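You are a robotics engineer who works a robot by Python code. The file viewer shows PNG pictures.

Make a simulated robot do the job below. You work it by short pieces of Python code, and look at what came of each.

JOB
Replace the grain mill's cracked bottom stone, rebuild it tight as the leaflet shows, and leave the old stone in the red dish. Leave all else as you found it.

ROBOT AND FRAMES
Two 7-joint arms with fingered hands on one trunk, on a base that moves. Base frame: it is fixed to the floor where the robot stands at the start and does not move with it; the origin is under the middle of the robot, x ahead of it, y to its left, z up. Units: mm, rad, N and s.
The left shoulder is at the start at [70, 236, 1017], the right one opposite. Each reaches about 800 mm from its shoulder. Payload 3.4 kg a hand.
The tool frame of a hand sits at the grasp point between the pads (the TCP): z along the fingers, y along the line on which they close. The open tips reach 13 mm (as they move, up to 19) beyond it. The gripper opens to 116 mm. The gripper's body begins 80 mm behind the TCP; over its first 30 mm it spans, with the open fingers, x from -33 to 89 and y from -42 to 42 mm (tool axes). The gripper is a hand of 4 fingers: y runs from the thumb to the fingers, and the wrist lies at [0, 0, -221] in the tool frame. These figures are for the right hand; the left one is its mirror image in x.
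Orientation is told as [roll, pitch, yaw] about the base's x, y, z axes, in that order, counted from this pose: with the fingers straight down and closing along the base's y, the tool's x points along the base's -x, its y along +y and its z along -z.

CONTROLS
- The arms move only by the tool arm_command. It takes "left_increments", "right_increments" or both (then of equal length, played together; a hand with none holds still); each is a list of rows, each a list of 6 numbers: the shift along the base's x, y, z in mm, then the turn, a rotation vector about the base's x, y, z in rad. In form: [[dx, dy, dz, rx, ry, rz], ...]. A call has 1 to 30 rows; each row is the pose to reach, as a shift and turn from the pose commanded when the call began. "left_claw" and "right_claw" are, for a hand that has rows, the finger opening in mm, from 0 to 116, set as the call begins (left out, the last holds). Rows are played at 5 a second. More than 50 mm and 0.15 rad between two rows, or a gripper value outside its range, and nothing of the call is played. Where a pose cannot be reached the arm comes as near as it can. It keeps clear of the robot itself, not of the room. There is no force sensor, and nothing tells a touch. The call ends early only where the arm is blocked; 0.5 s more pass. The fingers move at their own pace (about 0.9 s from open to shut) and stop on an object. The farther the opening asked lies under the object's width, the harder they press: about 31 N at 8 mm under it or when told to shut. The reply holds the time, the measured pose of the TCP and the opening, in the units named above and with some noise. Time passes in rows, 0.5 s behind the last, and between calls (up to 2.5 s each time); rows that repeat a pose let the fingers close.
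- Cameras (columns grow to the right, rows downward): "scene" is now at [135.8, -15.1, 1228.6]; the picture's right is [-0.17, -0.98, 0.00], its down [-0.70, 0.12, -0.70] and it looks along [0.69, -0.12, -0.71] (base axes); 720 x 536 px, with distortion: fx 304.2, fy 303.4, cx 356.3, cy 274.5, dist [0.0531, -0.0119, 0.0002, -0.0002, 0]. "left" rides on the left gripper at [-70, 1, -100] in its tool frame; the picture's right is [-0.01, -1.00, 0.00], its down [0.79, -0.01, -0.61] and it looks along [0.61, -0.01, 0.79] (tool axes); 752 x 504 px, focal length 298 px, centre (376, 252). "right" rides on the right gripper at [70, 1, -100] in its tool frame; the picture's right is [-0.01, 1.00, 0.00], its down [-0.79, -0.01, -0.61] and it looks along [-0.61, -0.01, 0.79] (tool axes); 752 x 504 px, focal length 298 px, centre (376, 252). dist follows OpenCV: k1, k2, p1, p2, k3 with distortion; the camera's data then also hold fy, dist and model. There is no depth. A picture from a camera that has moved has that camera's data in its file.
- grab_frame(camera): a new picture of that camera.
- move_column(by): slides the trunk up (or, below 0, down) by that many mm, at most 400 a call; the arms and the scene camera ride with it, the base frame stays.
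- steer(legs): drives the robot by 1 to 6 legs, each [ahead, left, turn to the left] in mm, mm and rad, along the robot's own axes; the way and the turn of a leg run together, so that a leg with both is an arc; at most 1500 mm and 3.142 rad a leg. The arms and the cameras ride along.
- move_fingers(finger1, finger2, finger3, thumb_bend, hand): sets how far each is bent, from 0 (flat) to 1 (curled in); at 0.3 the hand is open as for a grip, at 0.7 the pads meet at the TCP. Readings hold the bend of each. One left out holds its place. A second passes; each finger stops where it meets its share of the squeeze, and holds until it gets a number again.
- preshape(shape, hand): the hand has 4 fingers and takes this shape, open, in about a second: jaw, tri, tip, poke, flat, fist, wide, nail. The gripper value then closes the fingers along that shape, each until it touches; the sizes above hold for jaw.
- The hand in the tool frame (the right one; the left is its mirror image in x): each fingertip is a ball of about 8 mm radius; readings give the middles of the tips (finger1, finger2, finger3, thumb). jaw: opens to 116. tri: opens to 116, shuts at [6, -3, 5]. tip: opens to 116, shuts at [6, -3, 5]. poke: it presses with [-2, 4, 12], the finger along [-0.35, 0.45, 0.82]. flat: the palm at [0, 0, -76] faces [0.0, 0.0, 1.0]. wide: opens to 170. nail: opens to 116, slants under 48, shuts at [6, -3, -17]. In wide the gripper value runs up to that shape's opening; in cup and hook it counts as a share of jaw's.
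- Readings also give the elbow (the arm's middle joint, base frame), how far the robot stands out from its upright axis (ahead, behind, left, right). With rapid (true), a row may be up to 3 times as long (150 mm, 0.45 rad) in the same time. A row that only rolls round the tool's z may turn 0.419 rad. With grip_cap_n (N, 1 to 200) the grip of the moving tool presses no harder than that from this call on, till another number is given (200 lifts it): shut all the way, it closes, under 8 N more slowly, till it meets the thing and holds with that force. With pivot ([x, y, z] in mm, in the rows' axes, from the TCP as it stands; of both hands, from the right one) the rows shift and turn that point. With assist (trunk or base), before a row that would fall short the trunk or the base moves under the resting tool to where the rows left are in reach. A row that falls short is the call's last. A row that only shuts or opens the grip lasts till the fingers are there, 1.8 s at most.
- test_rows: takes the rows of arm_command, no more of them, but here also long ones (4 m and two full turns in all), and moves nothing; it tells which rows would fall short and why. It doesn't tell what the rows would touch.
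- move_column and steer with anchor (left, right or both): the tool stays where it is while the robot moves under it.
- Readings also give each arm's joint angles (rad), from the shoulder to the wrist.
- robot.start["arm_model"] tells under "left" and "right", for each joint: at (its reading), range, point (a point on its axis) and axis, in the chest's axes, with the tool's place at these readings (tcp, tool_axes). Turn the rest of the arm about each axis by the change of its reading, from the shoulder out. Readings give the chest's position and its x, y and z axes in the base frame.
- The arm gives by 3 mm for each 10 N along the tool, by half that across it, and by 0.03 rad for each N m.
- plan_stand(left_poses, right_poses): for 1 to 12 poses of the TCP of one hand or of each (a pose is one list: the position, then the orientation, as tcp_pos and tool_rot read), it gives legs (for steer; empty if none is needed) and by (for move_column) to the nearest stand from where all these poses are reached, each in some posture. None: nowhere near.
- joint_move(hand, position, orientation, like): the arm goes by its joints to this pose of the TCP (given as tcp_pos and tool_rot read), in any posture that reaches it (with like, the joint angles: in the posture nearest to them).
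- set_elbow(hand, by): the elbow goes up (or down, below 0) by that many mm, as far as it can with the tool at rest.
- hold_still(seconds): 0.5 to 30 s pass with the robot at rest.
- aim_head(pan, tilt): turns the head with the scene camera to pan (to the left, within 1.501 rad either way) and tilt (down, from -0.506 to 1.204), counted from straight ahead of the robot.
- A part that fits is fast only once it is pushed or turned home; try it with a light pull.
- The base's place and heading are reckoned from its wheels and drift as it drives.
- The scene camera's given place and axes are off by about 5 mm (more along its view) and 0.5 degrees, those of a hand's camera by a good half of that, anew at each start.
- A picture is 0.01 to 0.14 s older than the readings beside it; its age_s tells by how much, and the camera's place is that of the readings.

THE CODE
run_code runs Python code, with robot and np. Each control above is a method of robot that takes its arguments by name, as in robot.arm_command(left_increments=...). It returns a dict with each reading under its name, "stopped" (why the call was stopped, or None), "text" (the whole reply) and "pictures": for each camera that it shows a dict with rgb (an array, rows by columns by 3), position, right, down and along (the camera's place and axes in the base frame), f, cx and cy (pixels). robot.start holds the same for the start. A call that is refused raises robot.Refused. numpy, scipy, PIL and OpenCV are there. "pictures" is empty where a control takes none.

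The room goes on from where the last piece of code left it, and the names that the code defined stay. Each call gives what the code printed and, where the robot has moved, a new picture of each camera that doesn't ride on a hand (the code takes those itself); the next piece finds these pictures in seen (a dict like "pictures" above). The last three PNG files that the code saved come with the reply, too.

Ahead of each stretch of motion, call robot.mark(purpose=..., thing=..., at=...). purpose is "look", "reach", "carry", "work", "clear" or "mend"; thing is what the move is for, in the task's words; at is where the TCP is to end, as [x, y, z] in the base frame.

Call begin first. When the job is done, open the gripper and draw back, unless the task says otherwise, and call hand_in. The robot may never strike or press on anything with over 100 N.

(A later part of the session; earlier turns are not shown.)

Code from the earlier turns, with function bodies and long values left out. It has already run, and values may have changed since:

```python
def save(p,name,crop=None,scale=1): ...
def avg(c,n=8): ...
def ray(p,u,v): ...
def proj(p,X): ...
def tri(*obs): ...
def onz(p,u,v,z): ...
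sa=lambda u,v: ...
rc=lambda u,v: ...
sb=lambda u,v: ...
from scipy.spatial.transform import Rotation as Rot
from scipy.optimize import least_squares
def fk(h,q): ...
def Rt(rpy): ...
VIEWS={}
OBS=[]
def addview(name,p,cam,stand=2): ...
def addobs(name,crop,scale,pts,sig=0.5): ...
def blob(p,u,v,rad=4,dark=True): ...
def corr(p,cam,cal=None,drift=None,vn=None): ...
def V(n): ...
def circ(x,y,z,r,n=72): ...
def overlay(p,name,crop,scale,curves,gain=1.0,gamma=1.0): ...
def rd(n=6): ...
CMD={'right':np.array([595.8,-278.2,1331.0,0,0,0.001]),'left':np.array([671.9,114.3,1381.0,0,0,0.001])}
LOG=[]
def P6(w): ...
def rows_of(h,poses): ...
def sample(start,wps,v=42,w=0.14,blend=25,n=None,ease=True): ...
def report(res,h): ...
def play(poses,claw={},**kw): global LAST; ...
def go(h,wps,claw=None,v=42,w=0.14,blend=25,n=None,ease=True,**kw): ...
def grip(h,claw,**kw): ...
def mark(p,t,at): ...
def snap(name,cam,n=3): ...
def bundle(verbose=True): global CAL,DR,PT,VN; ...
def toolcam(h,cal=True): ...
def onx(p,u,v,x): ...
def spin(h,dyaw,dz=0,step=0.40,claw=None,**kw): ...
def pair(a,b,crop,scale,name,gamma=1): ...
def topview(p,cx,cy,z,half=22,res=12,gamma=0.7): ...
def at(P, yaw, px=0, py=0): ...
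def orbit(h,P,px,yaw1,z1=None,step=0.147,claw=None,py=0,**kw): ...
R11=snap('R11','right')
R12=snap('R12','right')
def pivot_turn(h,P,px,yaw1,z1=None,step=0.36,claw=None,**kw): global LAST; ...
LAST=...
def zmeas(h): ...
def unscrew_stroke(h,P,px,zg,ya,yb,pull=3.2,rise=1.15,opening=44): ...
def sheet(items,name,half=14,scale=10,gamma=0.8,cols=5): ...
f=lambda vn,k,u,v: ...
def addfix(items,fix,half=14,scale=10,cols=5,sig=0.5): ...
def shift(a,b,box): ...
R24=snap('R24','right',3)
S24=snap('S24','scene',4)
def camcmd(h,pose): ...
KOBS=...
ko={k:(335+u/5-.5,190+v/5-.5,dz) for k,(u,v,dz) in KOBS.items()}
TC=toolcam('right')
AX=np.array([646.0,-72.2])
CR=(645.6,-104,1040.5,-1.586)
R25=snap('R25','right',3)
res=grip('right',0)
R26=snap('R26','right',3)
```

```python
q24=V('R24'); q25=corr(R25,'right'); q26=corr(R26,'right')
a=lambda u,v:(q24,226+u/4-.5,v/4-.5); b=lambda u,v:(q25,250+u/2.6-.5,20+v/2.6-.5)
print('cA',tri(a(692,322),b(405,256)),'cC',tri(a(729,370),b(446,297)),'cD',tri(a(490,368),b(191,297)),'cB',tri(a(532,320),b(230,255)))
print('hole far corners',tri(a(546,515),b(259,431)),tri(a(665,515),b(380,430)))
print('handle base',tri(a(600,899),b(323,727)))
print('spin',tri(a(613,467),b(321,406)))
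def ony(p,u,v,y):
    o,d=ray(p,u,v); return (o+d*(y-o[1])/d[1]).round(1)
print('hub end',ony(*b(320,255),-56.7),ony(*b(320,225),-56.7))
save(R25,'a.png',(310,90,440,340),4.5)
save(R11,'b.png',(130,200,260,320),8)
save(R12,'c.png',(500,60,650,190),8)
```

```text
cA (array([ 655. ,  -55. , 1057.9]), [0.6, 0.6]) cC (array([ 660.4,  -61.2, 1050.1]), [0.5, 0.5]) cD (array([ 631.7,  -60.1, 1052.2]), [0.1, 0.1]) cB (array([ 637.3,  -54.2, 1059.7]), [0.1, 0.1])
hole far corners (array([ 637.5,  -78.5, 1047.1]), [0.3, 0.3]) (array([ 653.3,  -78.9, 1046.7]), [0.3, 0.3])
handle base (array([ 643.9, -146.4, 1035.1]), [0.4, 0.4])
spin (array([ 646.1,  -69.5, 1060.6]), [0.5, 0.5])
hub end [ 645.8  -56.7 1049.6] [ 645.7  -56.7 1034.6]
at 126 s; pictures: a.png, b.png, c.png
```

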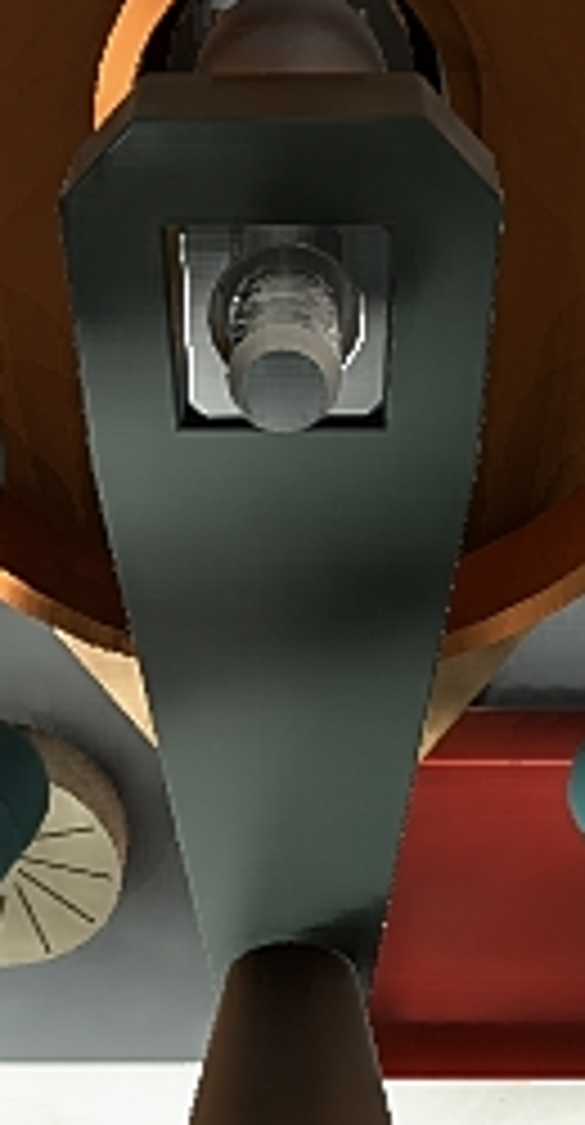

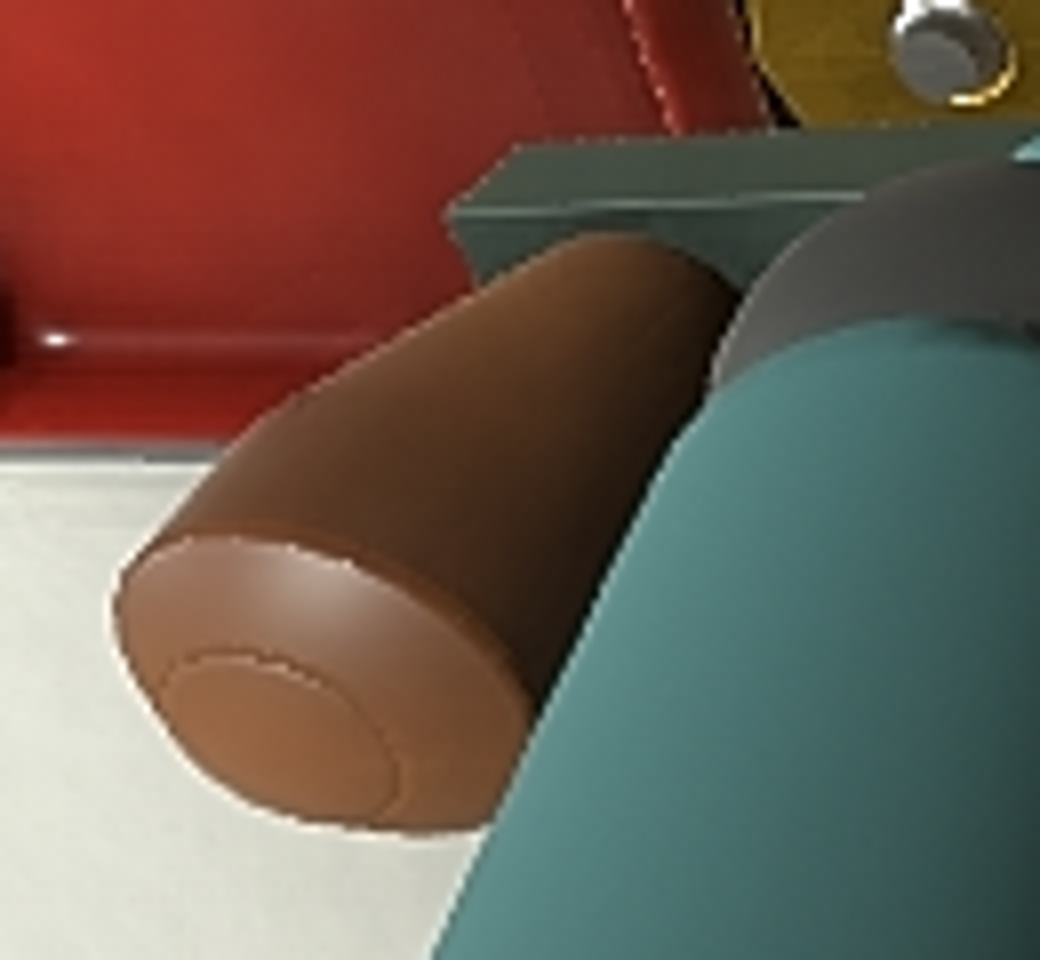

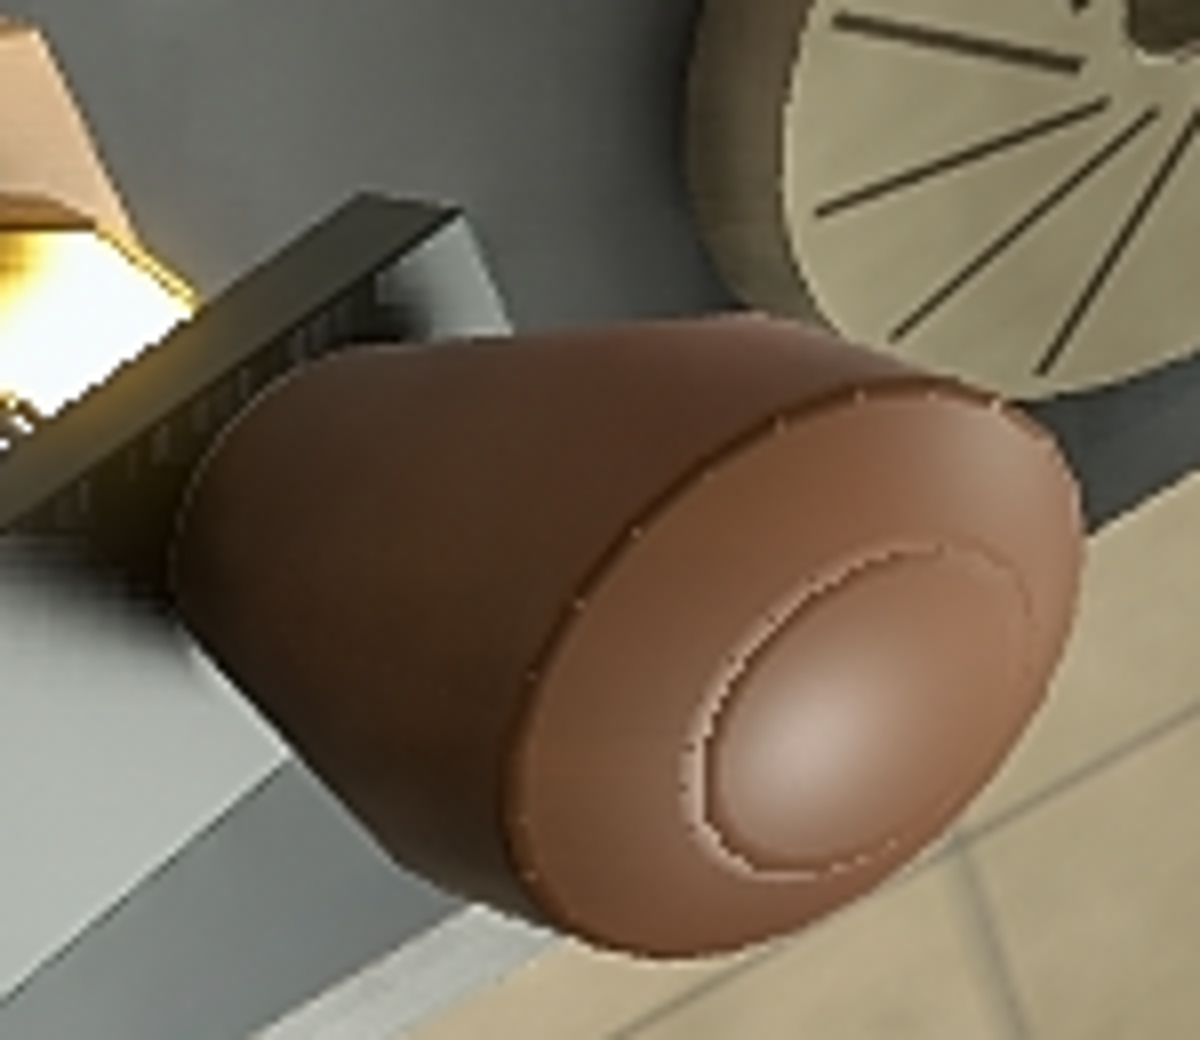

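```python
def tilt_pose(pose,pivot,rv):
    pose=P6(pose); Rr=Rot.from_rotvec(rv); e=(Rr*Rot.from_euler('xyz',pose[3:])).as_euler('xyz')
    e[2]=pose[5]+(e[2]-pose[5]+np.pi)%(2*np.pi)-np.pi
    return np.r_[np.array(pivot)+Rr.apply(pose[:3]-np.array(pivot)),e]
CRL=(645.4,-104,1039.6,-1.586); HUB=np.array([646,-72.2,1036.])
CRT=tilt_pose(CRL,HUB,[0.075,0,0]); print(CRT)
mark('mend','crank',CRT)
play({'right':[CMD['right'].copy(),CMD['right'].copy(),CMD['right'].copy(),(CMD['right']+CRT)/2,CRT]},{'right':46})
R27=snap('R27','right',3)
pair(R25,R27,(250,20,510,340),2.6,'a.png',0.8)
```

```text
[ 645.4    -104.1804 1037.2071   -0.0011    0.075    -1.586 ]
right t=128.7 cmd=[ 645.4 -104.2 1037.2] yaw=-1.586 err=[1.1 0.6 0.6] rerr=[-0.004  0.001  0.003] w=46.2 q7=1.185 stop=None
at 129 s; pictures: scene, a.png
```

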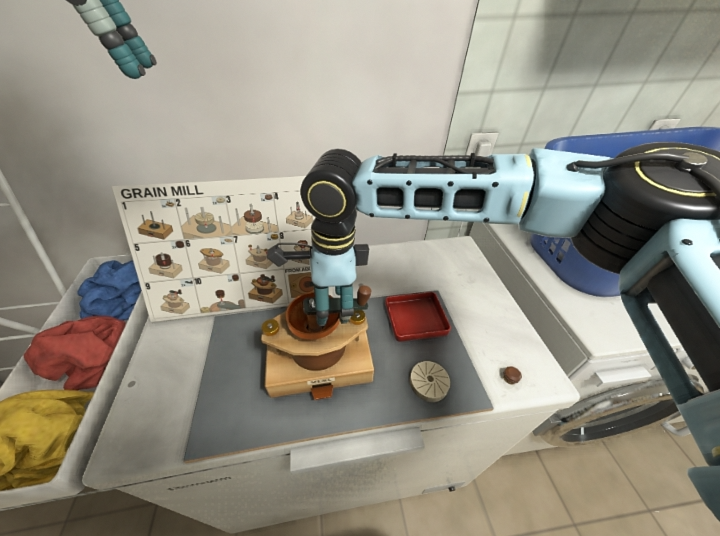

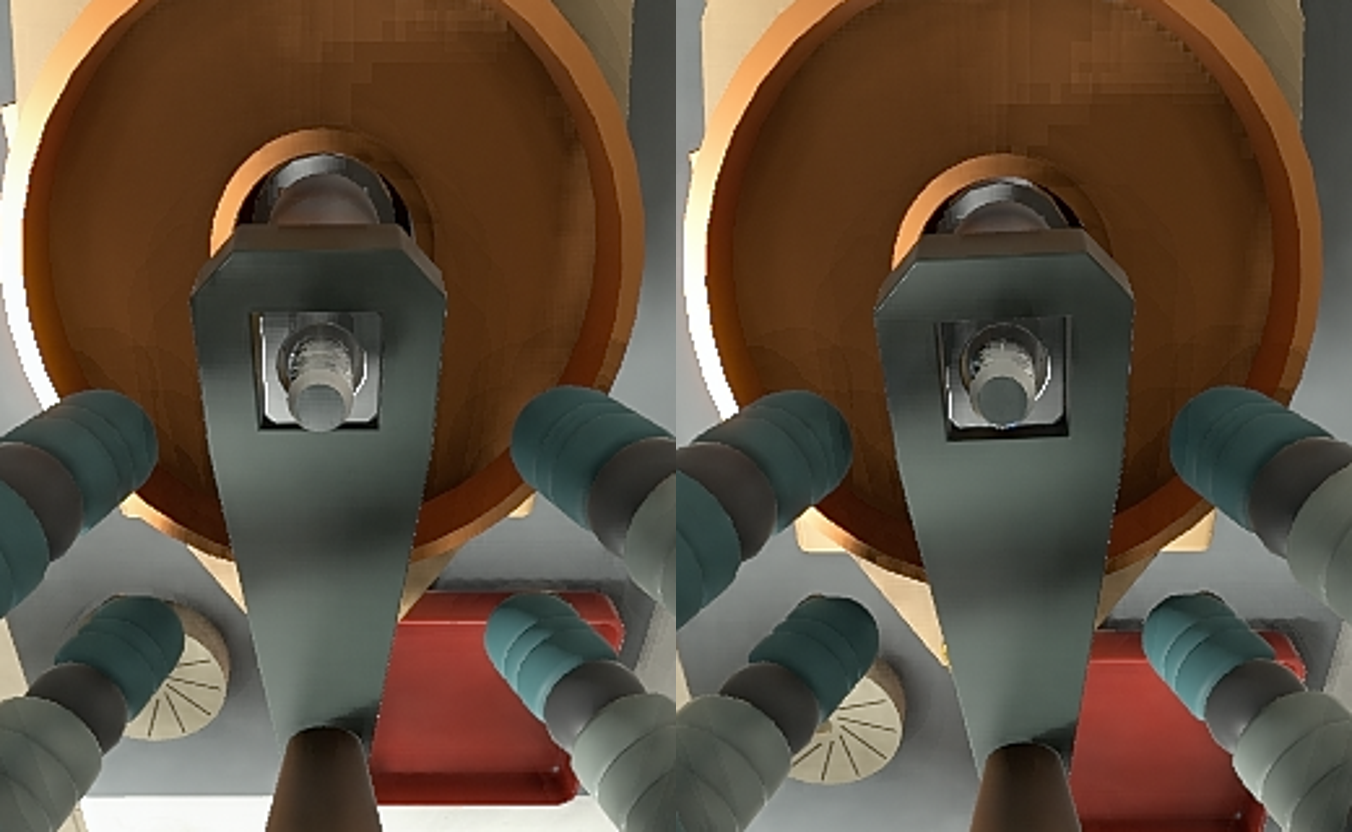

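```python
mark('reach','crank',CRT)
res=grip('right',0,grip_cap_n=20); print(res['right_fingertips'])
R28=snap('R28','right',3)
pair(R27,R28,(250,20,510,340),2.6,'a.png',0.8)
```

```text
right t=130.1 cmd=[ 645.4 -104.2 1037.2] yaw=-1.586 err=[1.  0.3 0.5] rerr=[-0.006  0.001  0.001] w=26.5 q7=1.185 stop=None
[[18.8, 22.5, 3.5], [-18.9, 19.9, 5.2], [-18.5, -19.1, 3.6], [18.6, -21.3, 4.6]]
at 131 s; pictures: scene, a.png
```

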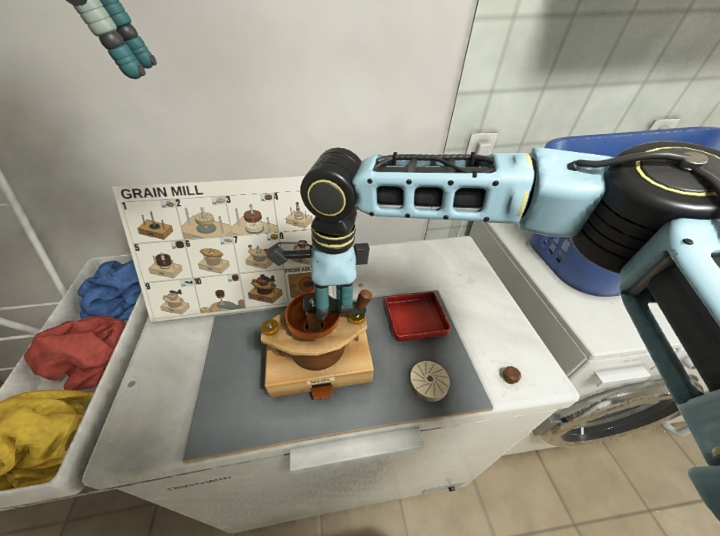

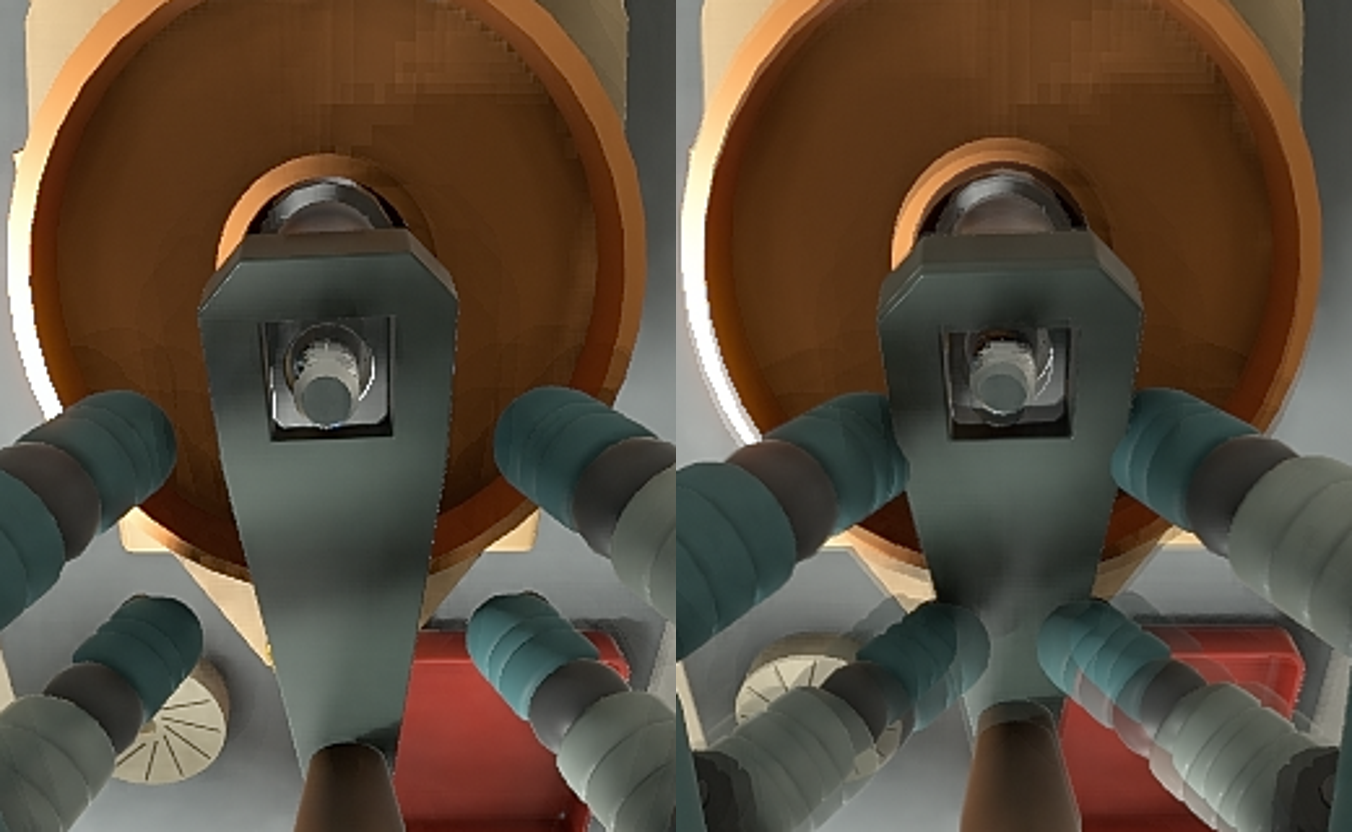

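```python
R29=snap('R29','right',3); S29=snap('S29','scene',4); L29=snap('L29','left',4)
pair(R27,R29,(250,20,510,340),2.6,'a.png',0.8)
pair(S24,S29,(260,250,390,370),5,'b.png',0.8)
print(robot.grab_frame(camera='right')['text'])
```

```text
taken
at 131 s; pictures: a.png, b.png
```

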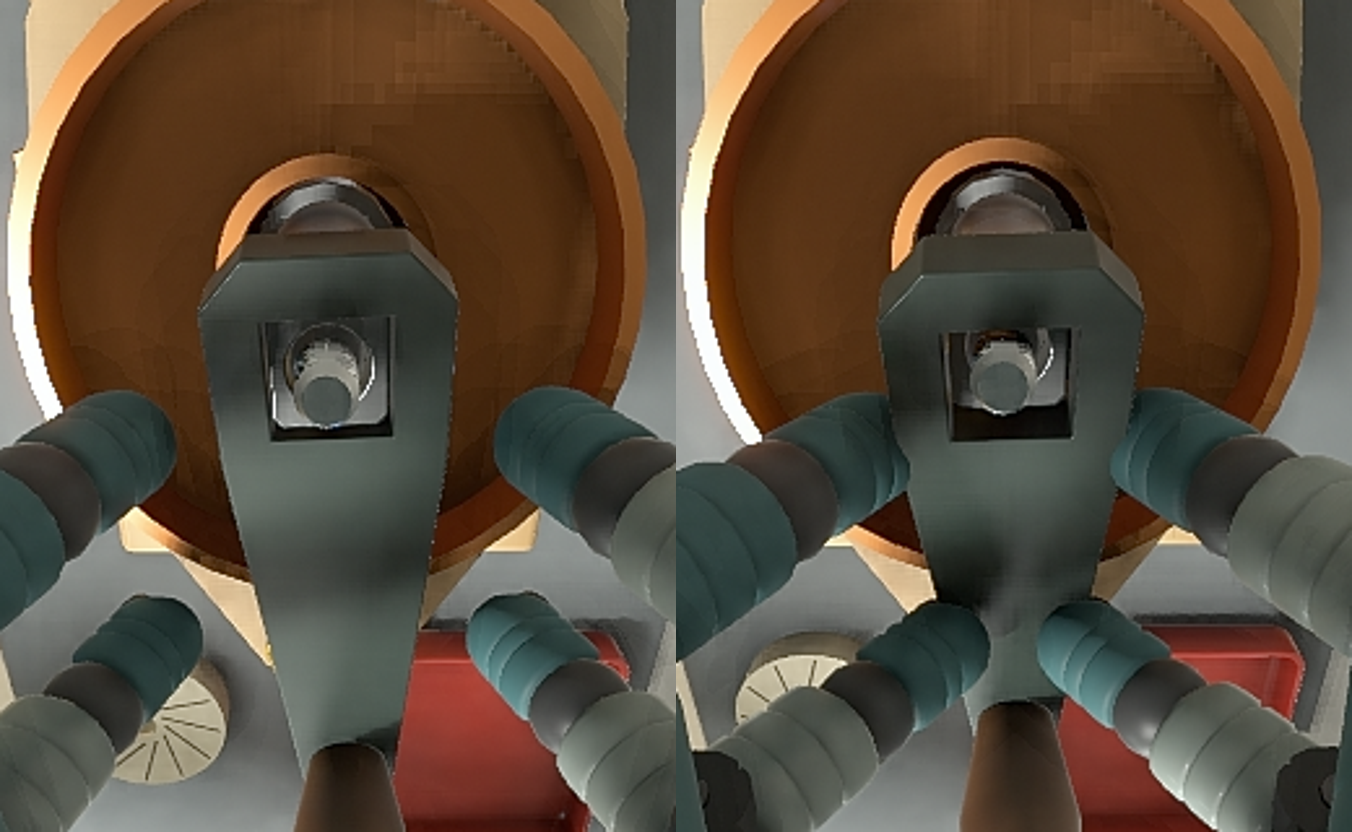

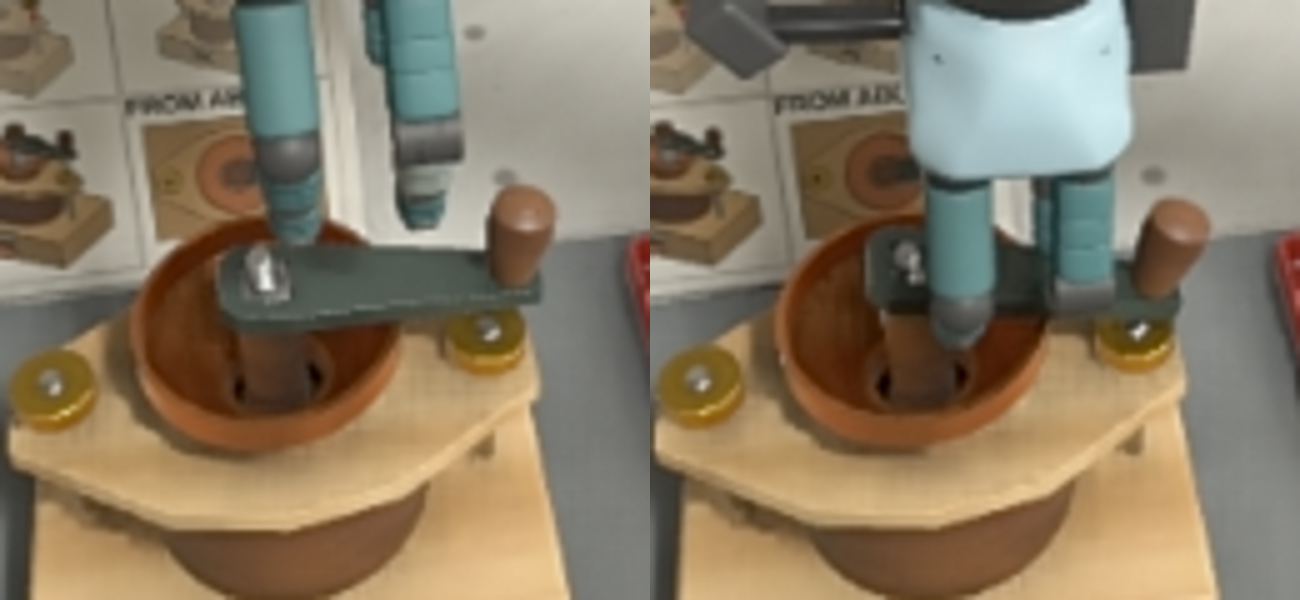

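```python
q4=V('R4'); g=lambda u,v,z=1040.3:onz(q4,230+u/3.5-.5,5+v/3.5-.5,z)
print('R4 edges',[g(u,v) for u,v in [(560,473),(900,476),(1056,478),(598,640),(790,610)]])
q11=V('R11'); q12=V('R12')
a11=lambda u,v:(q11,130+u/8-.5,200+v/8-.5); a12=lambda u,v:(q12,500+u/8-.5,60+v/8-.5)
print('htop',tri(a11(278,740),a12(868,712)))
for z in (1037,1038.5,1040): print(z,onz(*a11(450,215),z),onz(*a12(463,210),z))
e=onz(*a11(450,215),1038.5); print('bottom',onx(*a11(517,147),e[0]))
e=onz(*a12(463,210),1038.5); print('bottom',onx(*a12(362,193),e[0]))
save(R29,'a.png',(310,90,440,340),4.5); save(R27,'b.png',(310,90,440,340),4.5); save(L29,'c.png',(440,60,640,200),6)
```

```text
R4 edges [array([ 661.1,  -83.1, 1040.3]), array([ 656.7, -138.6, 1040.3]), array([ 654.6, -164.1, 1040.3]), array([ 631.2,  -88.8, 1040.3]), array([ 634.5, -122.8, 1040.3])]
htop (array([ 646.1, -161. , 1067.6]), [0.1, 0.1])
1037 [ 633.3 -162.4 1037. ] [ 658.4 -165.4 1037. ]
1038.5 [ 632.4 -161.3 1038.5] [ 659.1 -164.9 1038.5]
1040 [ 631.5 -160.1 1040. ] [ 659.8 -164.4 1040. ]
bottom [ 632.4 -161.  1030.8]
bottom [ 659.1 -164.2 1030.3]
at 131 s; pictures: a.png, b.png, c.png
```

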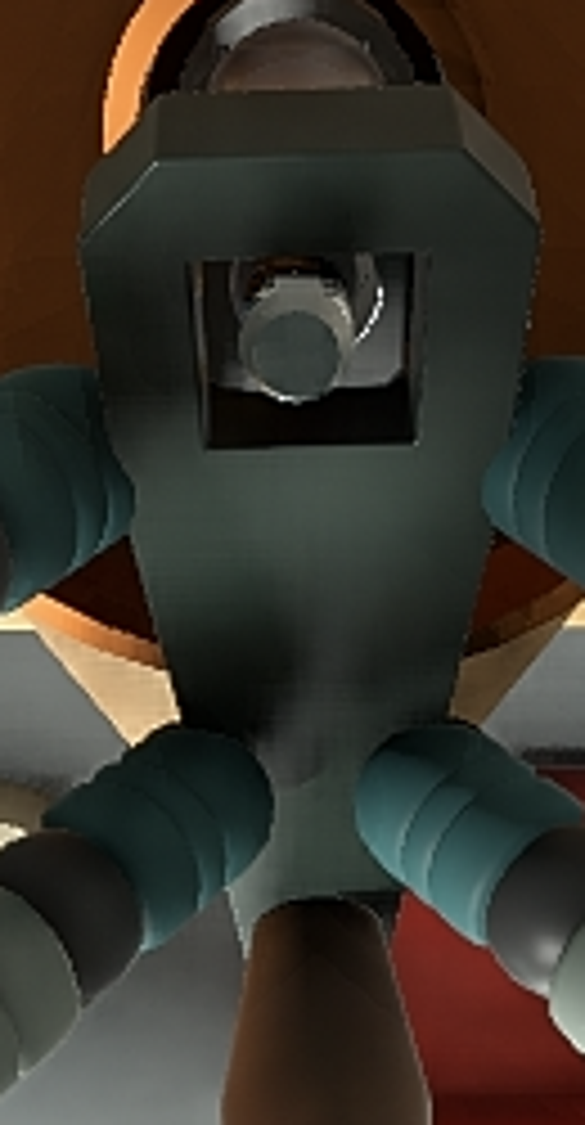

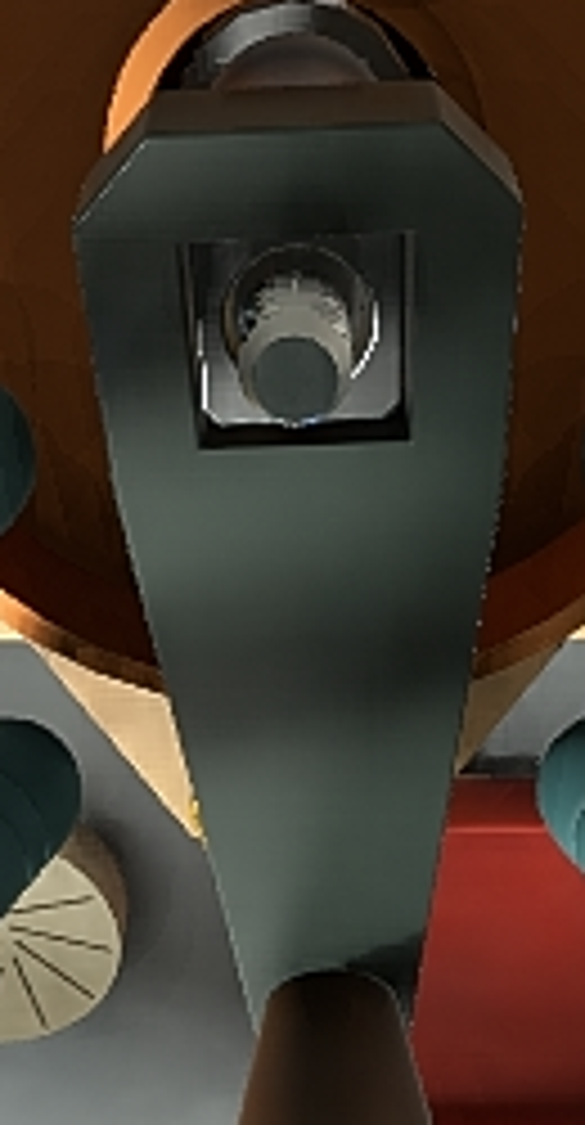

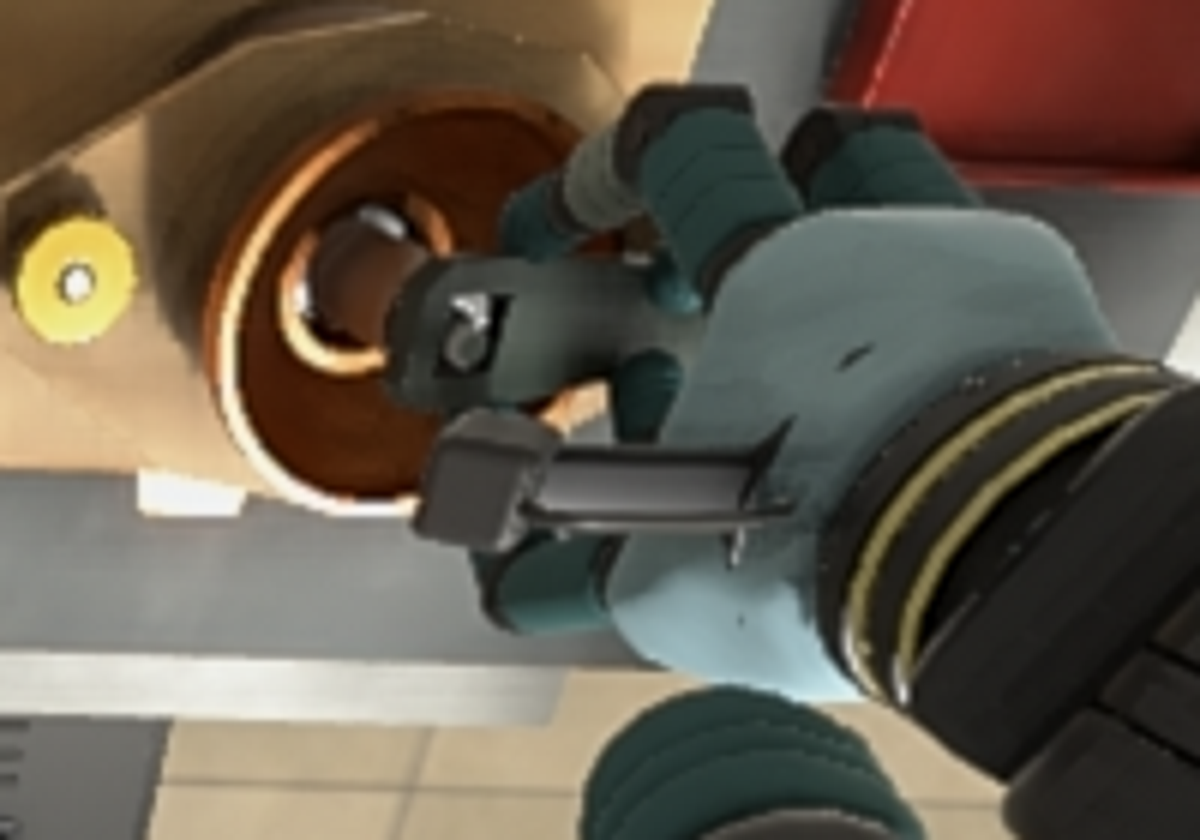

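```python
def px(crop,s,pts): return np.array([[crop[0]+u/s-.5,crop[1]+v/s-.5] for u,v in pts])
c45=(310,90)
D={
'R24':dict(st='B',c=px((226,0),4,[(532,320),(692,322),(729,370),(490,368),(546,383),(672,383),(665,515),(546,515)]),L=px((226,0),4,[(497,520),(533,840)]),R=px((226,0),4,[(719,520),(668,840)]),hb=px((226,0),4,[(600,899)])),
'R25':dict(st='B',c=px(c45,4.5,[(135,119),(428,118),(502,195),(60,207),(163,226),(388,226),(386,429),(179,431)]),L=px(c45,4.5,[(115,570),(165,770),(205,950)]),R=px(c45,4.5,[(455,570),(420,750),(388,920)]),hb=px(c45,4.5,[(290,941)])),
'R27':dict(st='C',c=px(c45,4.5,[(148,138),(441,124),(522,207),(75,229),(177,243),(414,232),(410,440),(199,447)]),L=px(c45,4.5,[(130,570),(200,830),(245,1000)]),R=px(c45,4.5,[(490,560),(455,780),(425,960)]),hb=px(c45,4.5,[(323,972)])),
'R29':dict(st='D',c=px(c45,4.5,[(157,161),(461,153),(539,222),(82,243),(185,260),(431,252),(415,444),(206,449)]),L=px(c45,4.5,[(135,540),(175,700)]),R=px(c45,4.5,[(487,550),(455,700)]),hb=px(c45,4.5,[(317,897)])),
'R4':dict(st='A',L=px((230,5),3.5,[(598,640),(790,610)]),R=px((230,5),3.5,[(560,473),(900,476),(1056,478)])),
}
QQ={'R24':V('R24'),'R4':V('R4'),'R25':corr(R25,'right'),'R27':corr(R27,'right'),'R29':corr(R29,'right'),'R5':V('R5')}
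def crank_pts(sh):
    hw,hl,cw,cl,hs,w0,sl,ab=sh
    # crank frame: X = world x (lateral), Y = world y (arm along -Y)
    c=np.array([[-cw,hl,0],[cw,hl,0],[hw,cl,0],[-hw,cl,0],[-hs,hs,0],[hs,hs,0],[hs,-hs,0],[-hs,-hs,0]])
    L=np.array([[-(w0-sl*a),-a,0] for a in (10,90)]); R=L*[-1,1,1]
    return c,L,R,np.array([[0,-ab,0]])
def crank_res(x):
    sh=x[:8]; c,L,R,hb=crank_pts(sh); out=[]
    po={s:x[8+6*i:14+6*i] for i,s in enumerate('ABCD')}
    W=lambda s,X:Rot.from_rotvec(po[s][3:]).apply(X)+po[s][:3]
    for i,(n,d) in enumerate(D.items()):
        q=dict(QQ[n]); dv=x[32+3*i:35+3*i]; q['position']=q['position']+dv; out.append(dv/0.6)
        if 'c' in d: out.append((proj(q,W(d['st'],c))-d['c']).ravel()/0.5); out.append((proj(q,W(d['st'],hb))-d['hb']).ravel()/0.7)
        for k,E in (('L',L),('R',R)):
            e=proj(q,W(d['st'],E)); t=e[1]-e[0]; nn=np.array([-t[1],t[0]])/np.linalg.norm(t); out.append((d[k]-e[0])@nn/0.5)
    out.append((proj(QQ['R5'],W('A',c[[2,1]]))-px((320,160),8,[(265,178),(168,285)])).ravel()/0.7)
    out.append((po['A'][:3]-[646,-72.2,1040.3])/0.7); out.append(po['A'][3:5]/0.003)
    out.append((po['B'][:2]-[646,-72.6])/1.0)
    out.append([(proj(QQ['R4'],W('A',np.array([[0,-(sh[7]+7.3),35.]])))[0,0]-(230+1090/3.5-.5))/2])
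    return np.concatenate(out)
x0=np.r_[15.5,15.5,10,10,8.2,16,.087,77,np.tile([646,-72.2,1040.3,0,0,0],4),np.zeros(15)]
s=least_squares(crank_res,x0,x_scale='jac'); x=s.x; sd=np.sqrt(np.diag(np.linalg.inv(s.jac.T@s.jac)))
print('cost',s.cost,len(s.fun),'shape',x[:8].round(2))
for i,st in enumerate('ABCD'):
    p=x[8+6*i:14+6*i]; print(st,p.round(3),'sd',sd[8+6*i:14+6*i].round(3),'top at 13,51:',(Rot.from_rotvec(p[3:]).apply([[0,-13,0],[0,-51,0]])+p[:3])[:,2].round(1))
CRSH=x[:8]
```

```text
cost 51.403271589041175 124 shape [15.2  15.32  9.63  9.8   8.15 16.25  0.08 75.8 ]
A [ 646.572  -72.237 1039.87     0.      -0.      -0.003] sd [0.358 0.221 0.609 0.003 0.003 0.005] top at 13,51: [1039.9 1039.8]
B [ 645.681  -72.026 1043.753    0.128    0.015   -0.018] sd [0.393 0.484 1.235 0.011 0.011 0.002] top at 13,51: [1042.1 1037.2]
C [ 646.494  -73.016 1044.574    0.176    0.005    0.016] sd [0.602 0.674 1.151 0.011 0.012 0.002] top at 13,51: [1042.3 1035.7]
D [ 646.695  -73.696 1047.105    0.327    0.027   -0.002] sd [0.602 0.678 1.142 0.009 0.009 0.002] top at 13,51: [1042.9 1030.7]
at 131 s; pictures: none, as the robot has not moved
```

```python
def fingers(h,**kw):
    global LAST
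    res=robot.move_fingers(hand=h,**kw); LAST=res; report(res,h); print('  tips',res[h+'_fingertips'],res[h+'_bend']); return res
def toolpt(pose,p): pose=P6(pose); return pose[:3]+Rt(pose[3:])@np.array(p,float)
PIN=toolpt(CMD['right'],[19,0,4]); print(PIN)
base=CMD['right'].copy(); CRT2=tilt_pose(base,PIN,[0.23,0,0])
mark('mend','crank',CRT2)
fingers('right',finger2=0.565,finger3=0.565)
R30=snap('R30','right',2)
play({'right':[tilt_pose(base,PIN,[a,0,0]) for a in (0.04,0.10,0.16,0.21,0.23)]})
print(LAST['right_fingertips'])
R31=snap('R31','right',2)
pair(R30,R31,(290,60,470,360),3.7,'a.png',0.8)
```

```text
[ 645.6889  -84.9362 1034.6419]
right t=131.6 cmd=[ 645.4 -104.2 1037.2] yaw=-1.586 err=[ 1.1 -0.4  1.4] rerr=[-0.001 -0.     0.003] w=26.7 q7=1.183 stop=None
  tips [[18.3, 20.7, 4.0], [-18.3, 24.8, 2.3], [-18.4, -24.6, 1.0], [18.2, -20.1, 4.0]] [0.61, 0.59, 0.6, 0.6]
right t=132.9 cmd=[ 645.4 -104.3 1032.8] yaw=-1.587 err=[ 0.5 -1.4  1.7] rerr=[-0.002 -0.004 -0.   ] w=26.6 q7=1.112 stop=None
[[18.3, 20.7, 4.0], [-19.1, 25.5, 1.3], [-19.0, -24.6, 1.2], [18.2, -20.1, 4.0]]
at 133 s; pictures: scene, a.png
```

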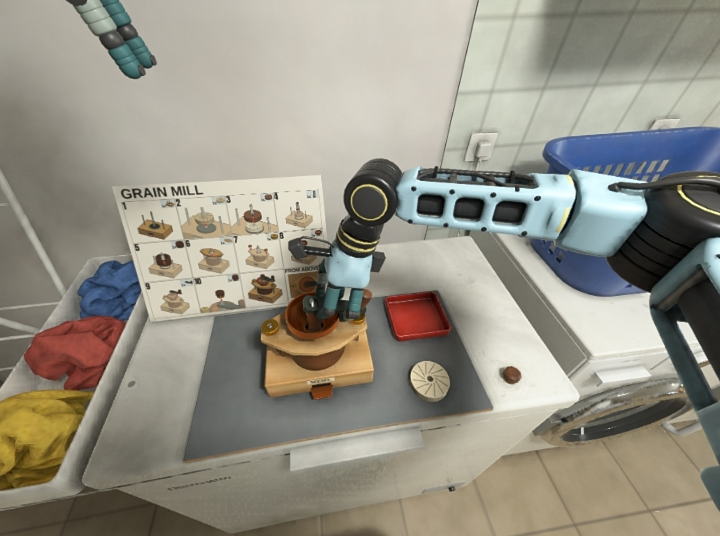

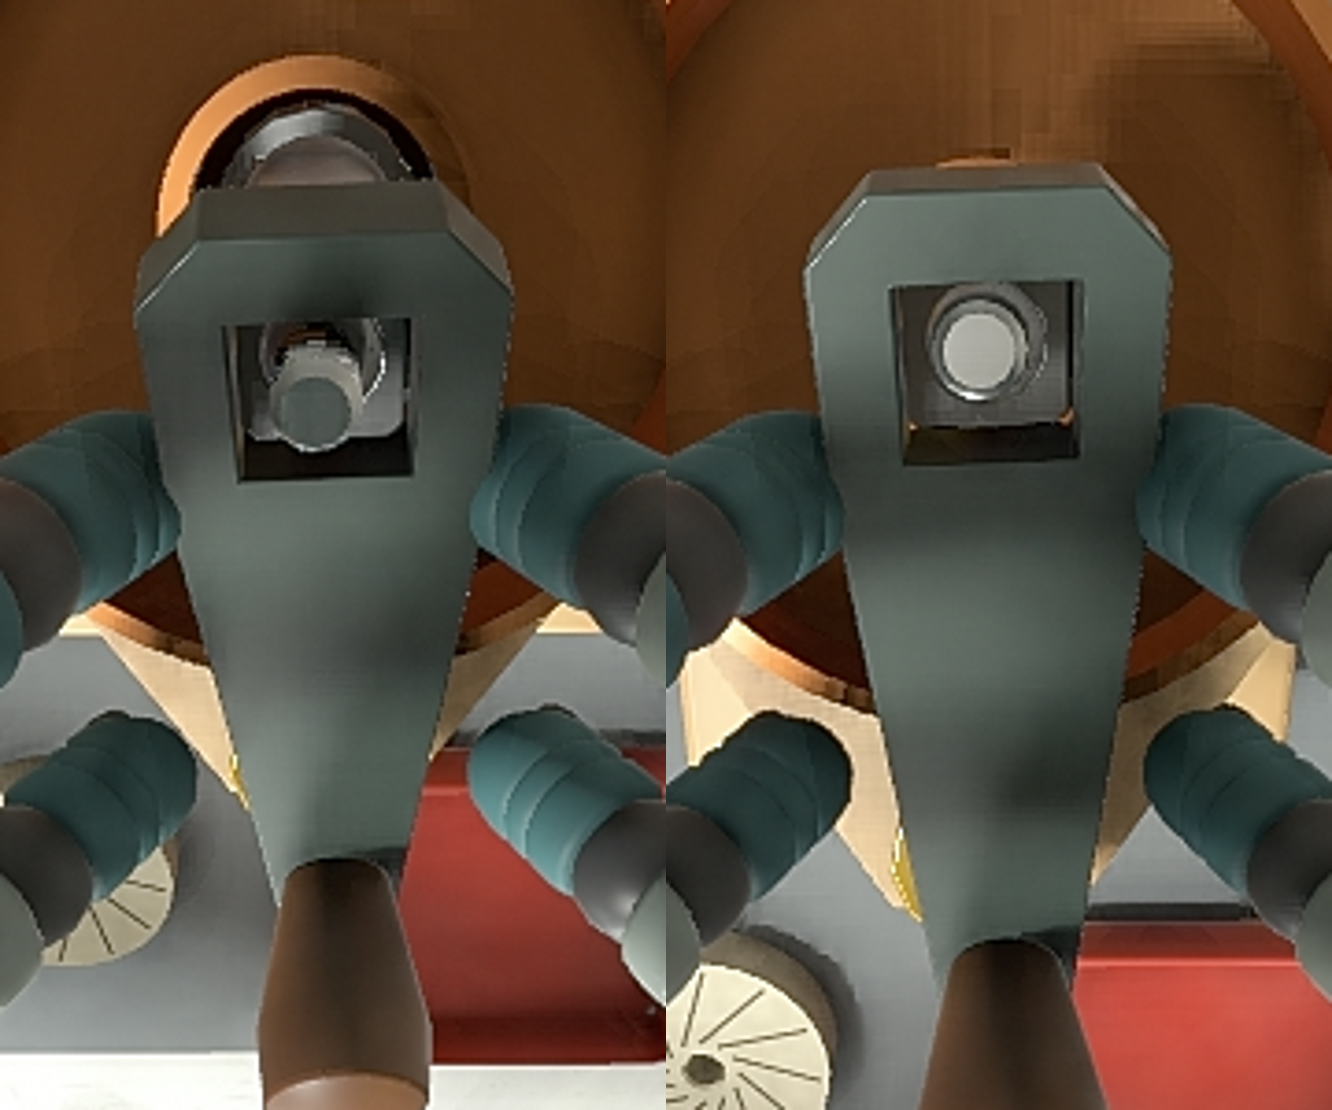

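```python
def crank_fit(q,c,L,R,hb,x0):
    cc,LL,RR,hh=crank_pts(CRSH)
    def res(x):
        W=lambda X:Rot.from_rotvec(x[3:]).apply(X)+x[:3]
        out=[(proj(q,W(cc))-c).ravel()/.5,(proj(q,W(hh))-hb).ravel()/.7]
        for d,E in ((L,LL),(R,RR)):
            e=proj(q,W(E)); t=e[1]-e[0]; nn=np.array([-t[1],t[0]])/np.linalg.norm(t); out.append((d-e[0])@nn/.5)
        return np.concatenate(out)
    s=least_squares(res,x0); return s.x,s.cost
cr=(290-180,60)
qc=camcmd('right',(0,0,0,-np.pi/2))
x,cst=crank_fit(qc,px(cr,3.7,[(862,196),(1107,187),(1171,255),(804,268),(890,286),(1085,281),(1081,458),(902,465)]),px(cr,3.7,[(855,580),(890,770),(930,960)]),px(cr,3.7,[(1140,590),(1115,730),(1095,860)]),px(cr,3.7,[(1008,939)]),[0,32,3,0,0,0])
print(x.round(3),cst,'top rel TCP at 13,51',(Rot.from_rotvec(x[3:]).apply([[0,-13,0],[0,-51,0]])+x[:3]).round(1))
CRH=x
```

```text
[ 0.402 33.292  3.004  0.02   0.007  0.015] 9.608106018597345 top rel TCP at 13,51 [[  0.6  20.3   2.7]
 [  1.2 -17.7   2. ]]
at 133 s; pictures: none, as the robot has not moved
```

```python
CRT2=tilt_pose(base,PIN,[0.29,0,0])
play({'right':[CRT2]})
fingers('right',finger2=0.64,finger3=0.64)
R32=snap('R32','right',1); R32=snap('R32','right',1); R33=snap('R33','right',2)
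pair(R31,R33,(290,60,470,360),3.7,'a.png',0.8)
```

```text
right t=133.7 cmd=[ 645.4 -104.1 1031.6] yaw=-1.587 err=[ 0.5 -2.6  2.3] rerr=[-0.002 -0.004 -0.002] w=26.6 q7=1.086 stop=None
right t=135.0 cmd=[ 645.4 -104.1 1031.6] yaw=-1.587 err=[-1.4 -1.8  2.5] rerr=[-0.005 -0.003  0.001] w=26.9 q7=1.084 stop=None
  tips [[18.7, 21.4, 3.8], [-18.9, 20.2, 5.7], [-18.6, -17.8, 4.3], [18.1, -20.3, 3.8]] [0.6, 0.61, 0.63, 0.61]
at 135 s; pictures: scene, a.png
```

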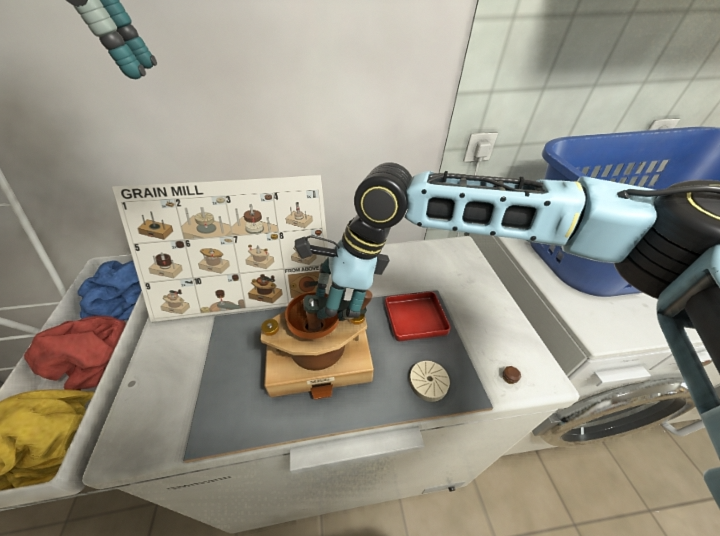

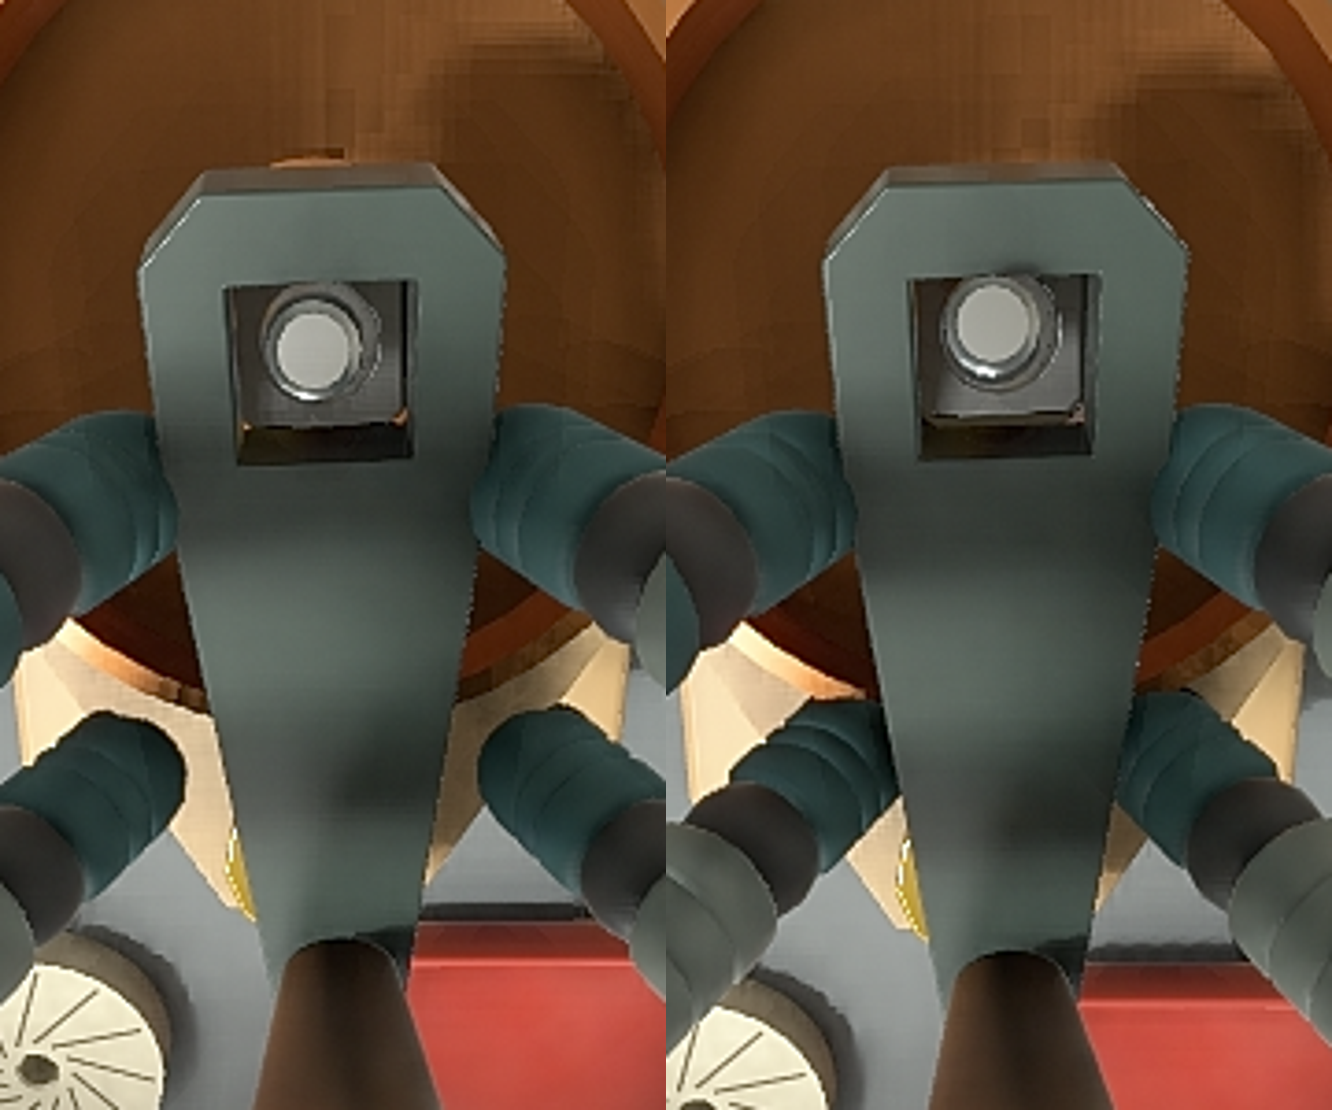

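```python
x,cst=crank_fit(qc,px(cr,3.7,[(881,187),(1124,180),(1188,246),(823,261),(907,279),(1102,274),(1095,456),(917,461)]),px(cr,3.7,[(862,580),(885,700),(935,960)]),px(cr,3.7,[(1150,590),(1133,690),(1098,910)]),px(cr,3.7,[(1010,950)]),CRH)
print(x.round(3),cst); CRH=x
hole_t=Rt([0,0,-np.pi/2]).T@x[:3]; print('hole in tool',hole_t)
c0=CMD['right'].copy(); h0=toolpt(c0,hole_t); print('cmd hole',h0)
def pose_for(pt_tool,P,rpy): return np.r_[np.array(P,float)-Rt(rpy)@np.array(pt_tool,float),rpy]
ps=[]
for t,z in [(0.12,1.5),(0.35,3.5),(0.6,5.5),(0.85,7.5),(1,10),(1,16),(1,26),(1,36)]:
    P=np.r_[h0[:2]+(AX-h0[:2])*min(1,t*2),h0[2]+z]; rpy=c0[3:]+(np.array([0,0,-1.59])-c0[3:])*t
    ps.append(pose_for(hole_t,P,rpy))
mark('carry','crank',ps[-1])
res=play({'right':ps}); print(res['right_fingertips'])
R34=snap('R34','right',3)
pair(R33,R34,(270,20,490,360),3,'a.png',0.8)
```

```text
[ 1.787 33.703  2.804 -0.012  0.033  0.008] 5.572171128880683
hole in tool [33.7033  1.7874 -2.8043]
cmd hole [ 647.6995  -73.6573 1046.236 ]
right t=137.1 cmd=[ 643.6 -105.9 1079.4] yaw=-1.590 err=[0.6 0.6 1.1] rerr=[0.005 0.001 0.   ] w=27.2 q7=1.197 stop=None
[[18.8, 25.2, 5.0], [-18.9, 20.2, 5.7], [-18.8, -16.5, 4.5], [18.6, -17.0, 4.1]]
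at 137 s; pictures: scene, a.png
```

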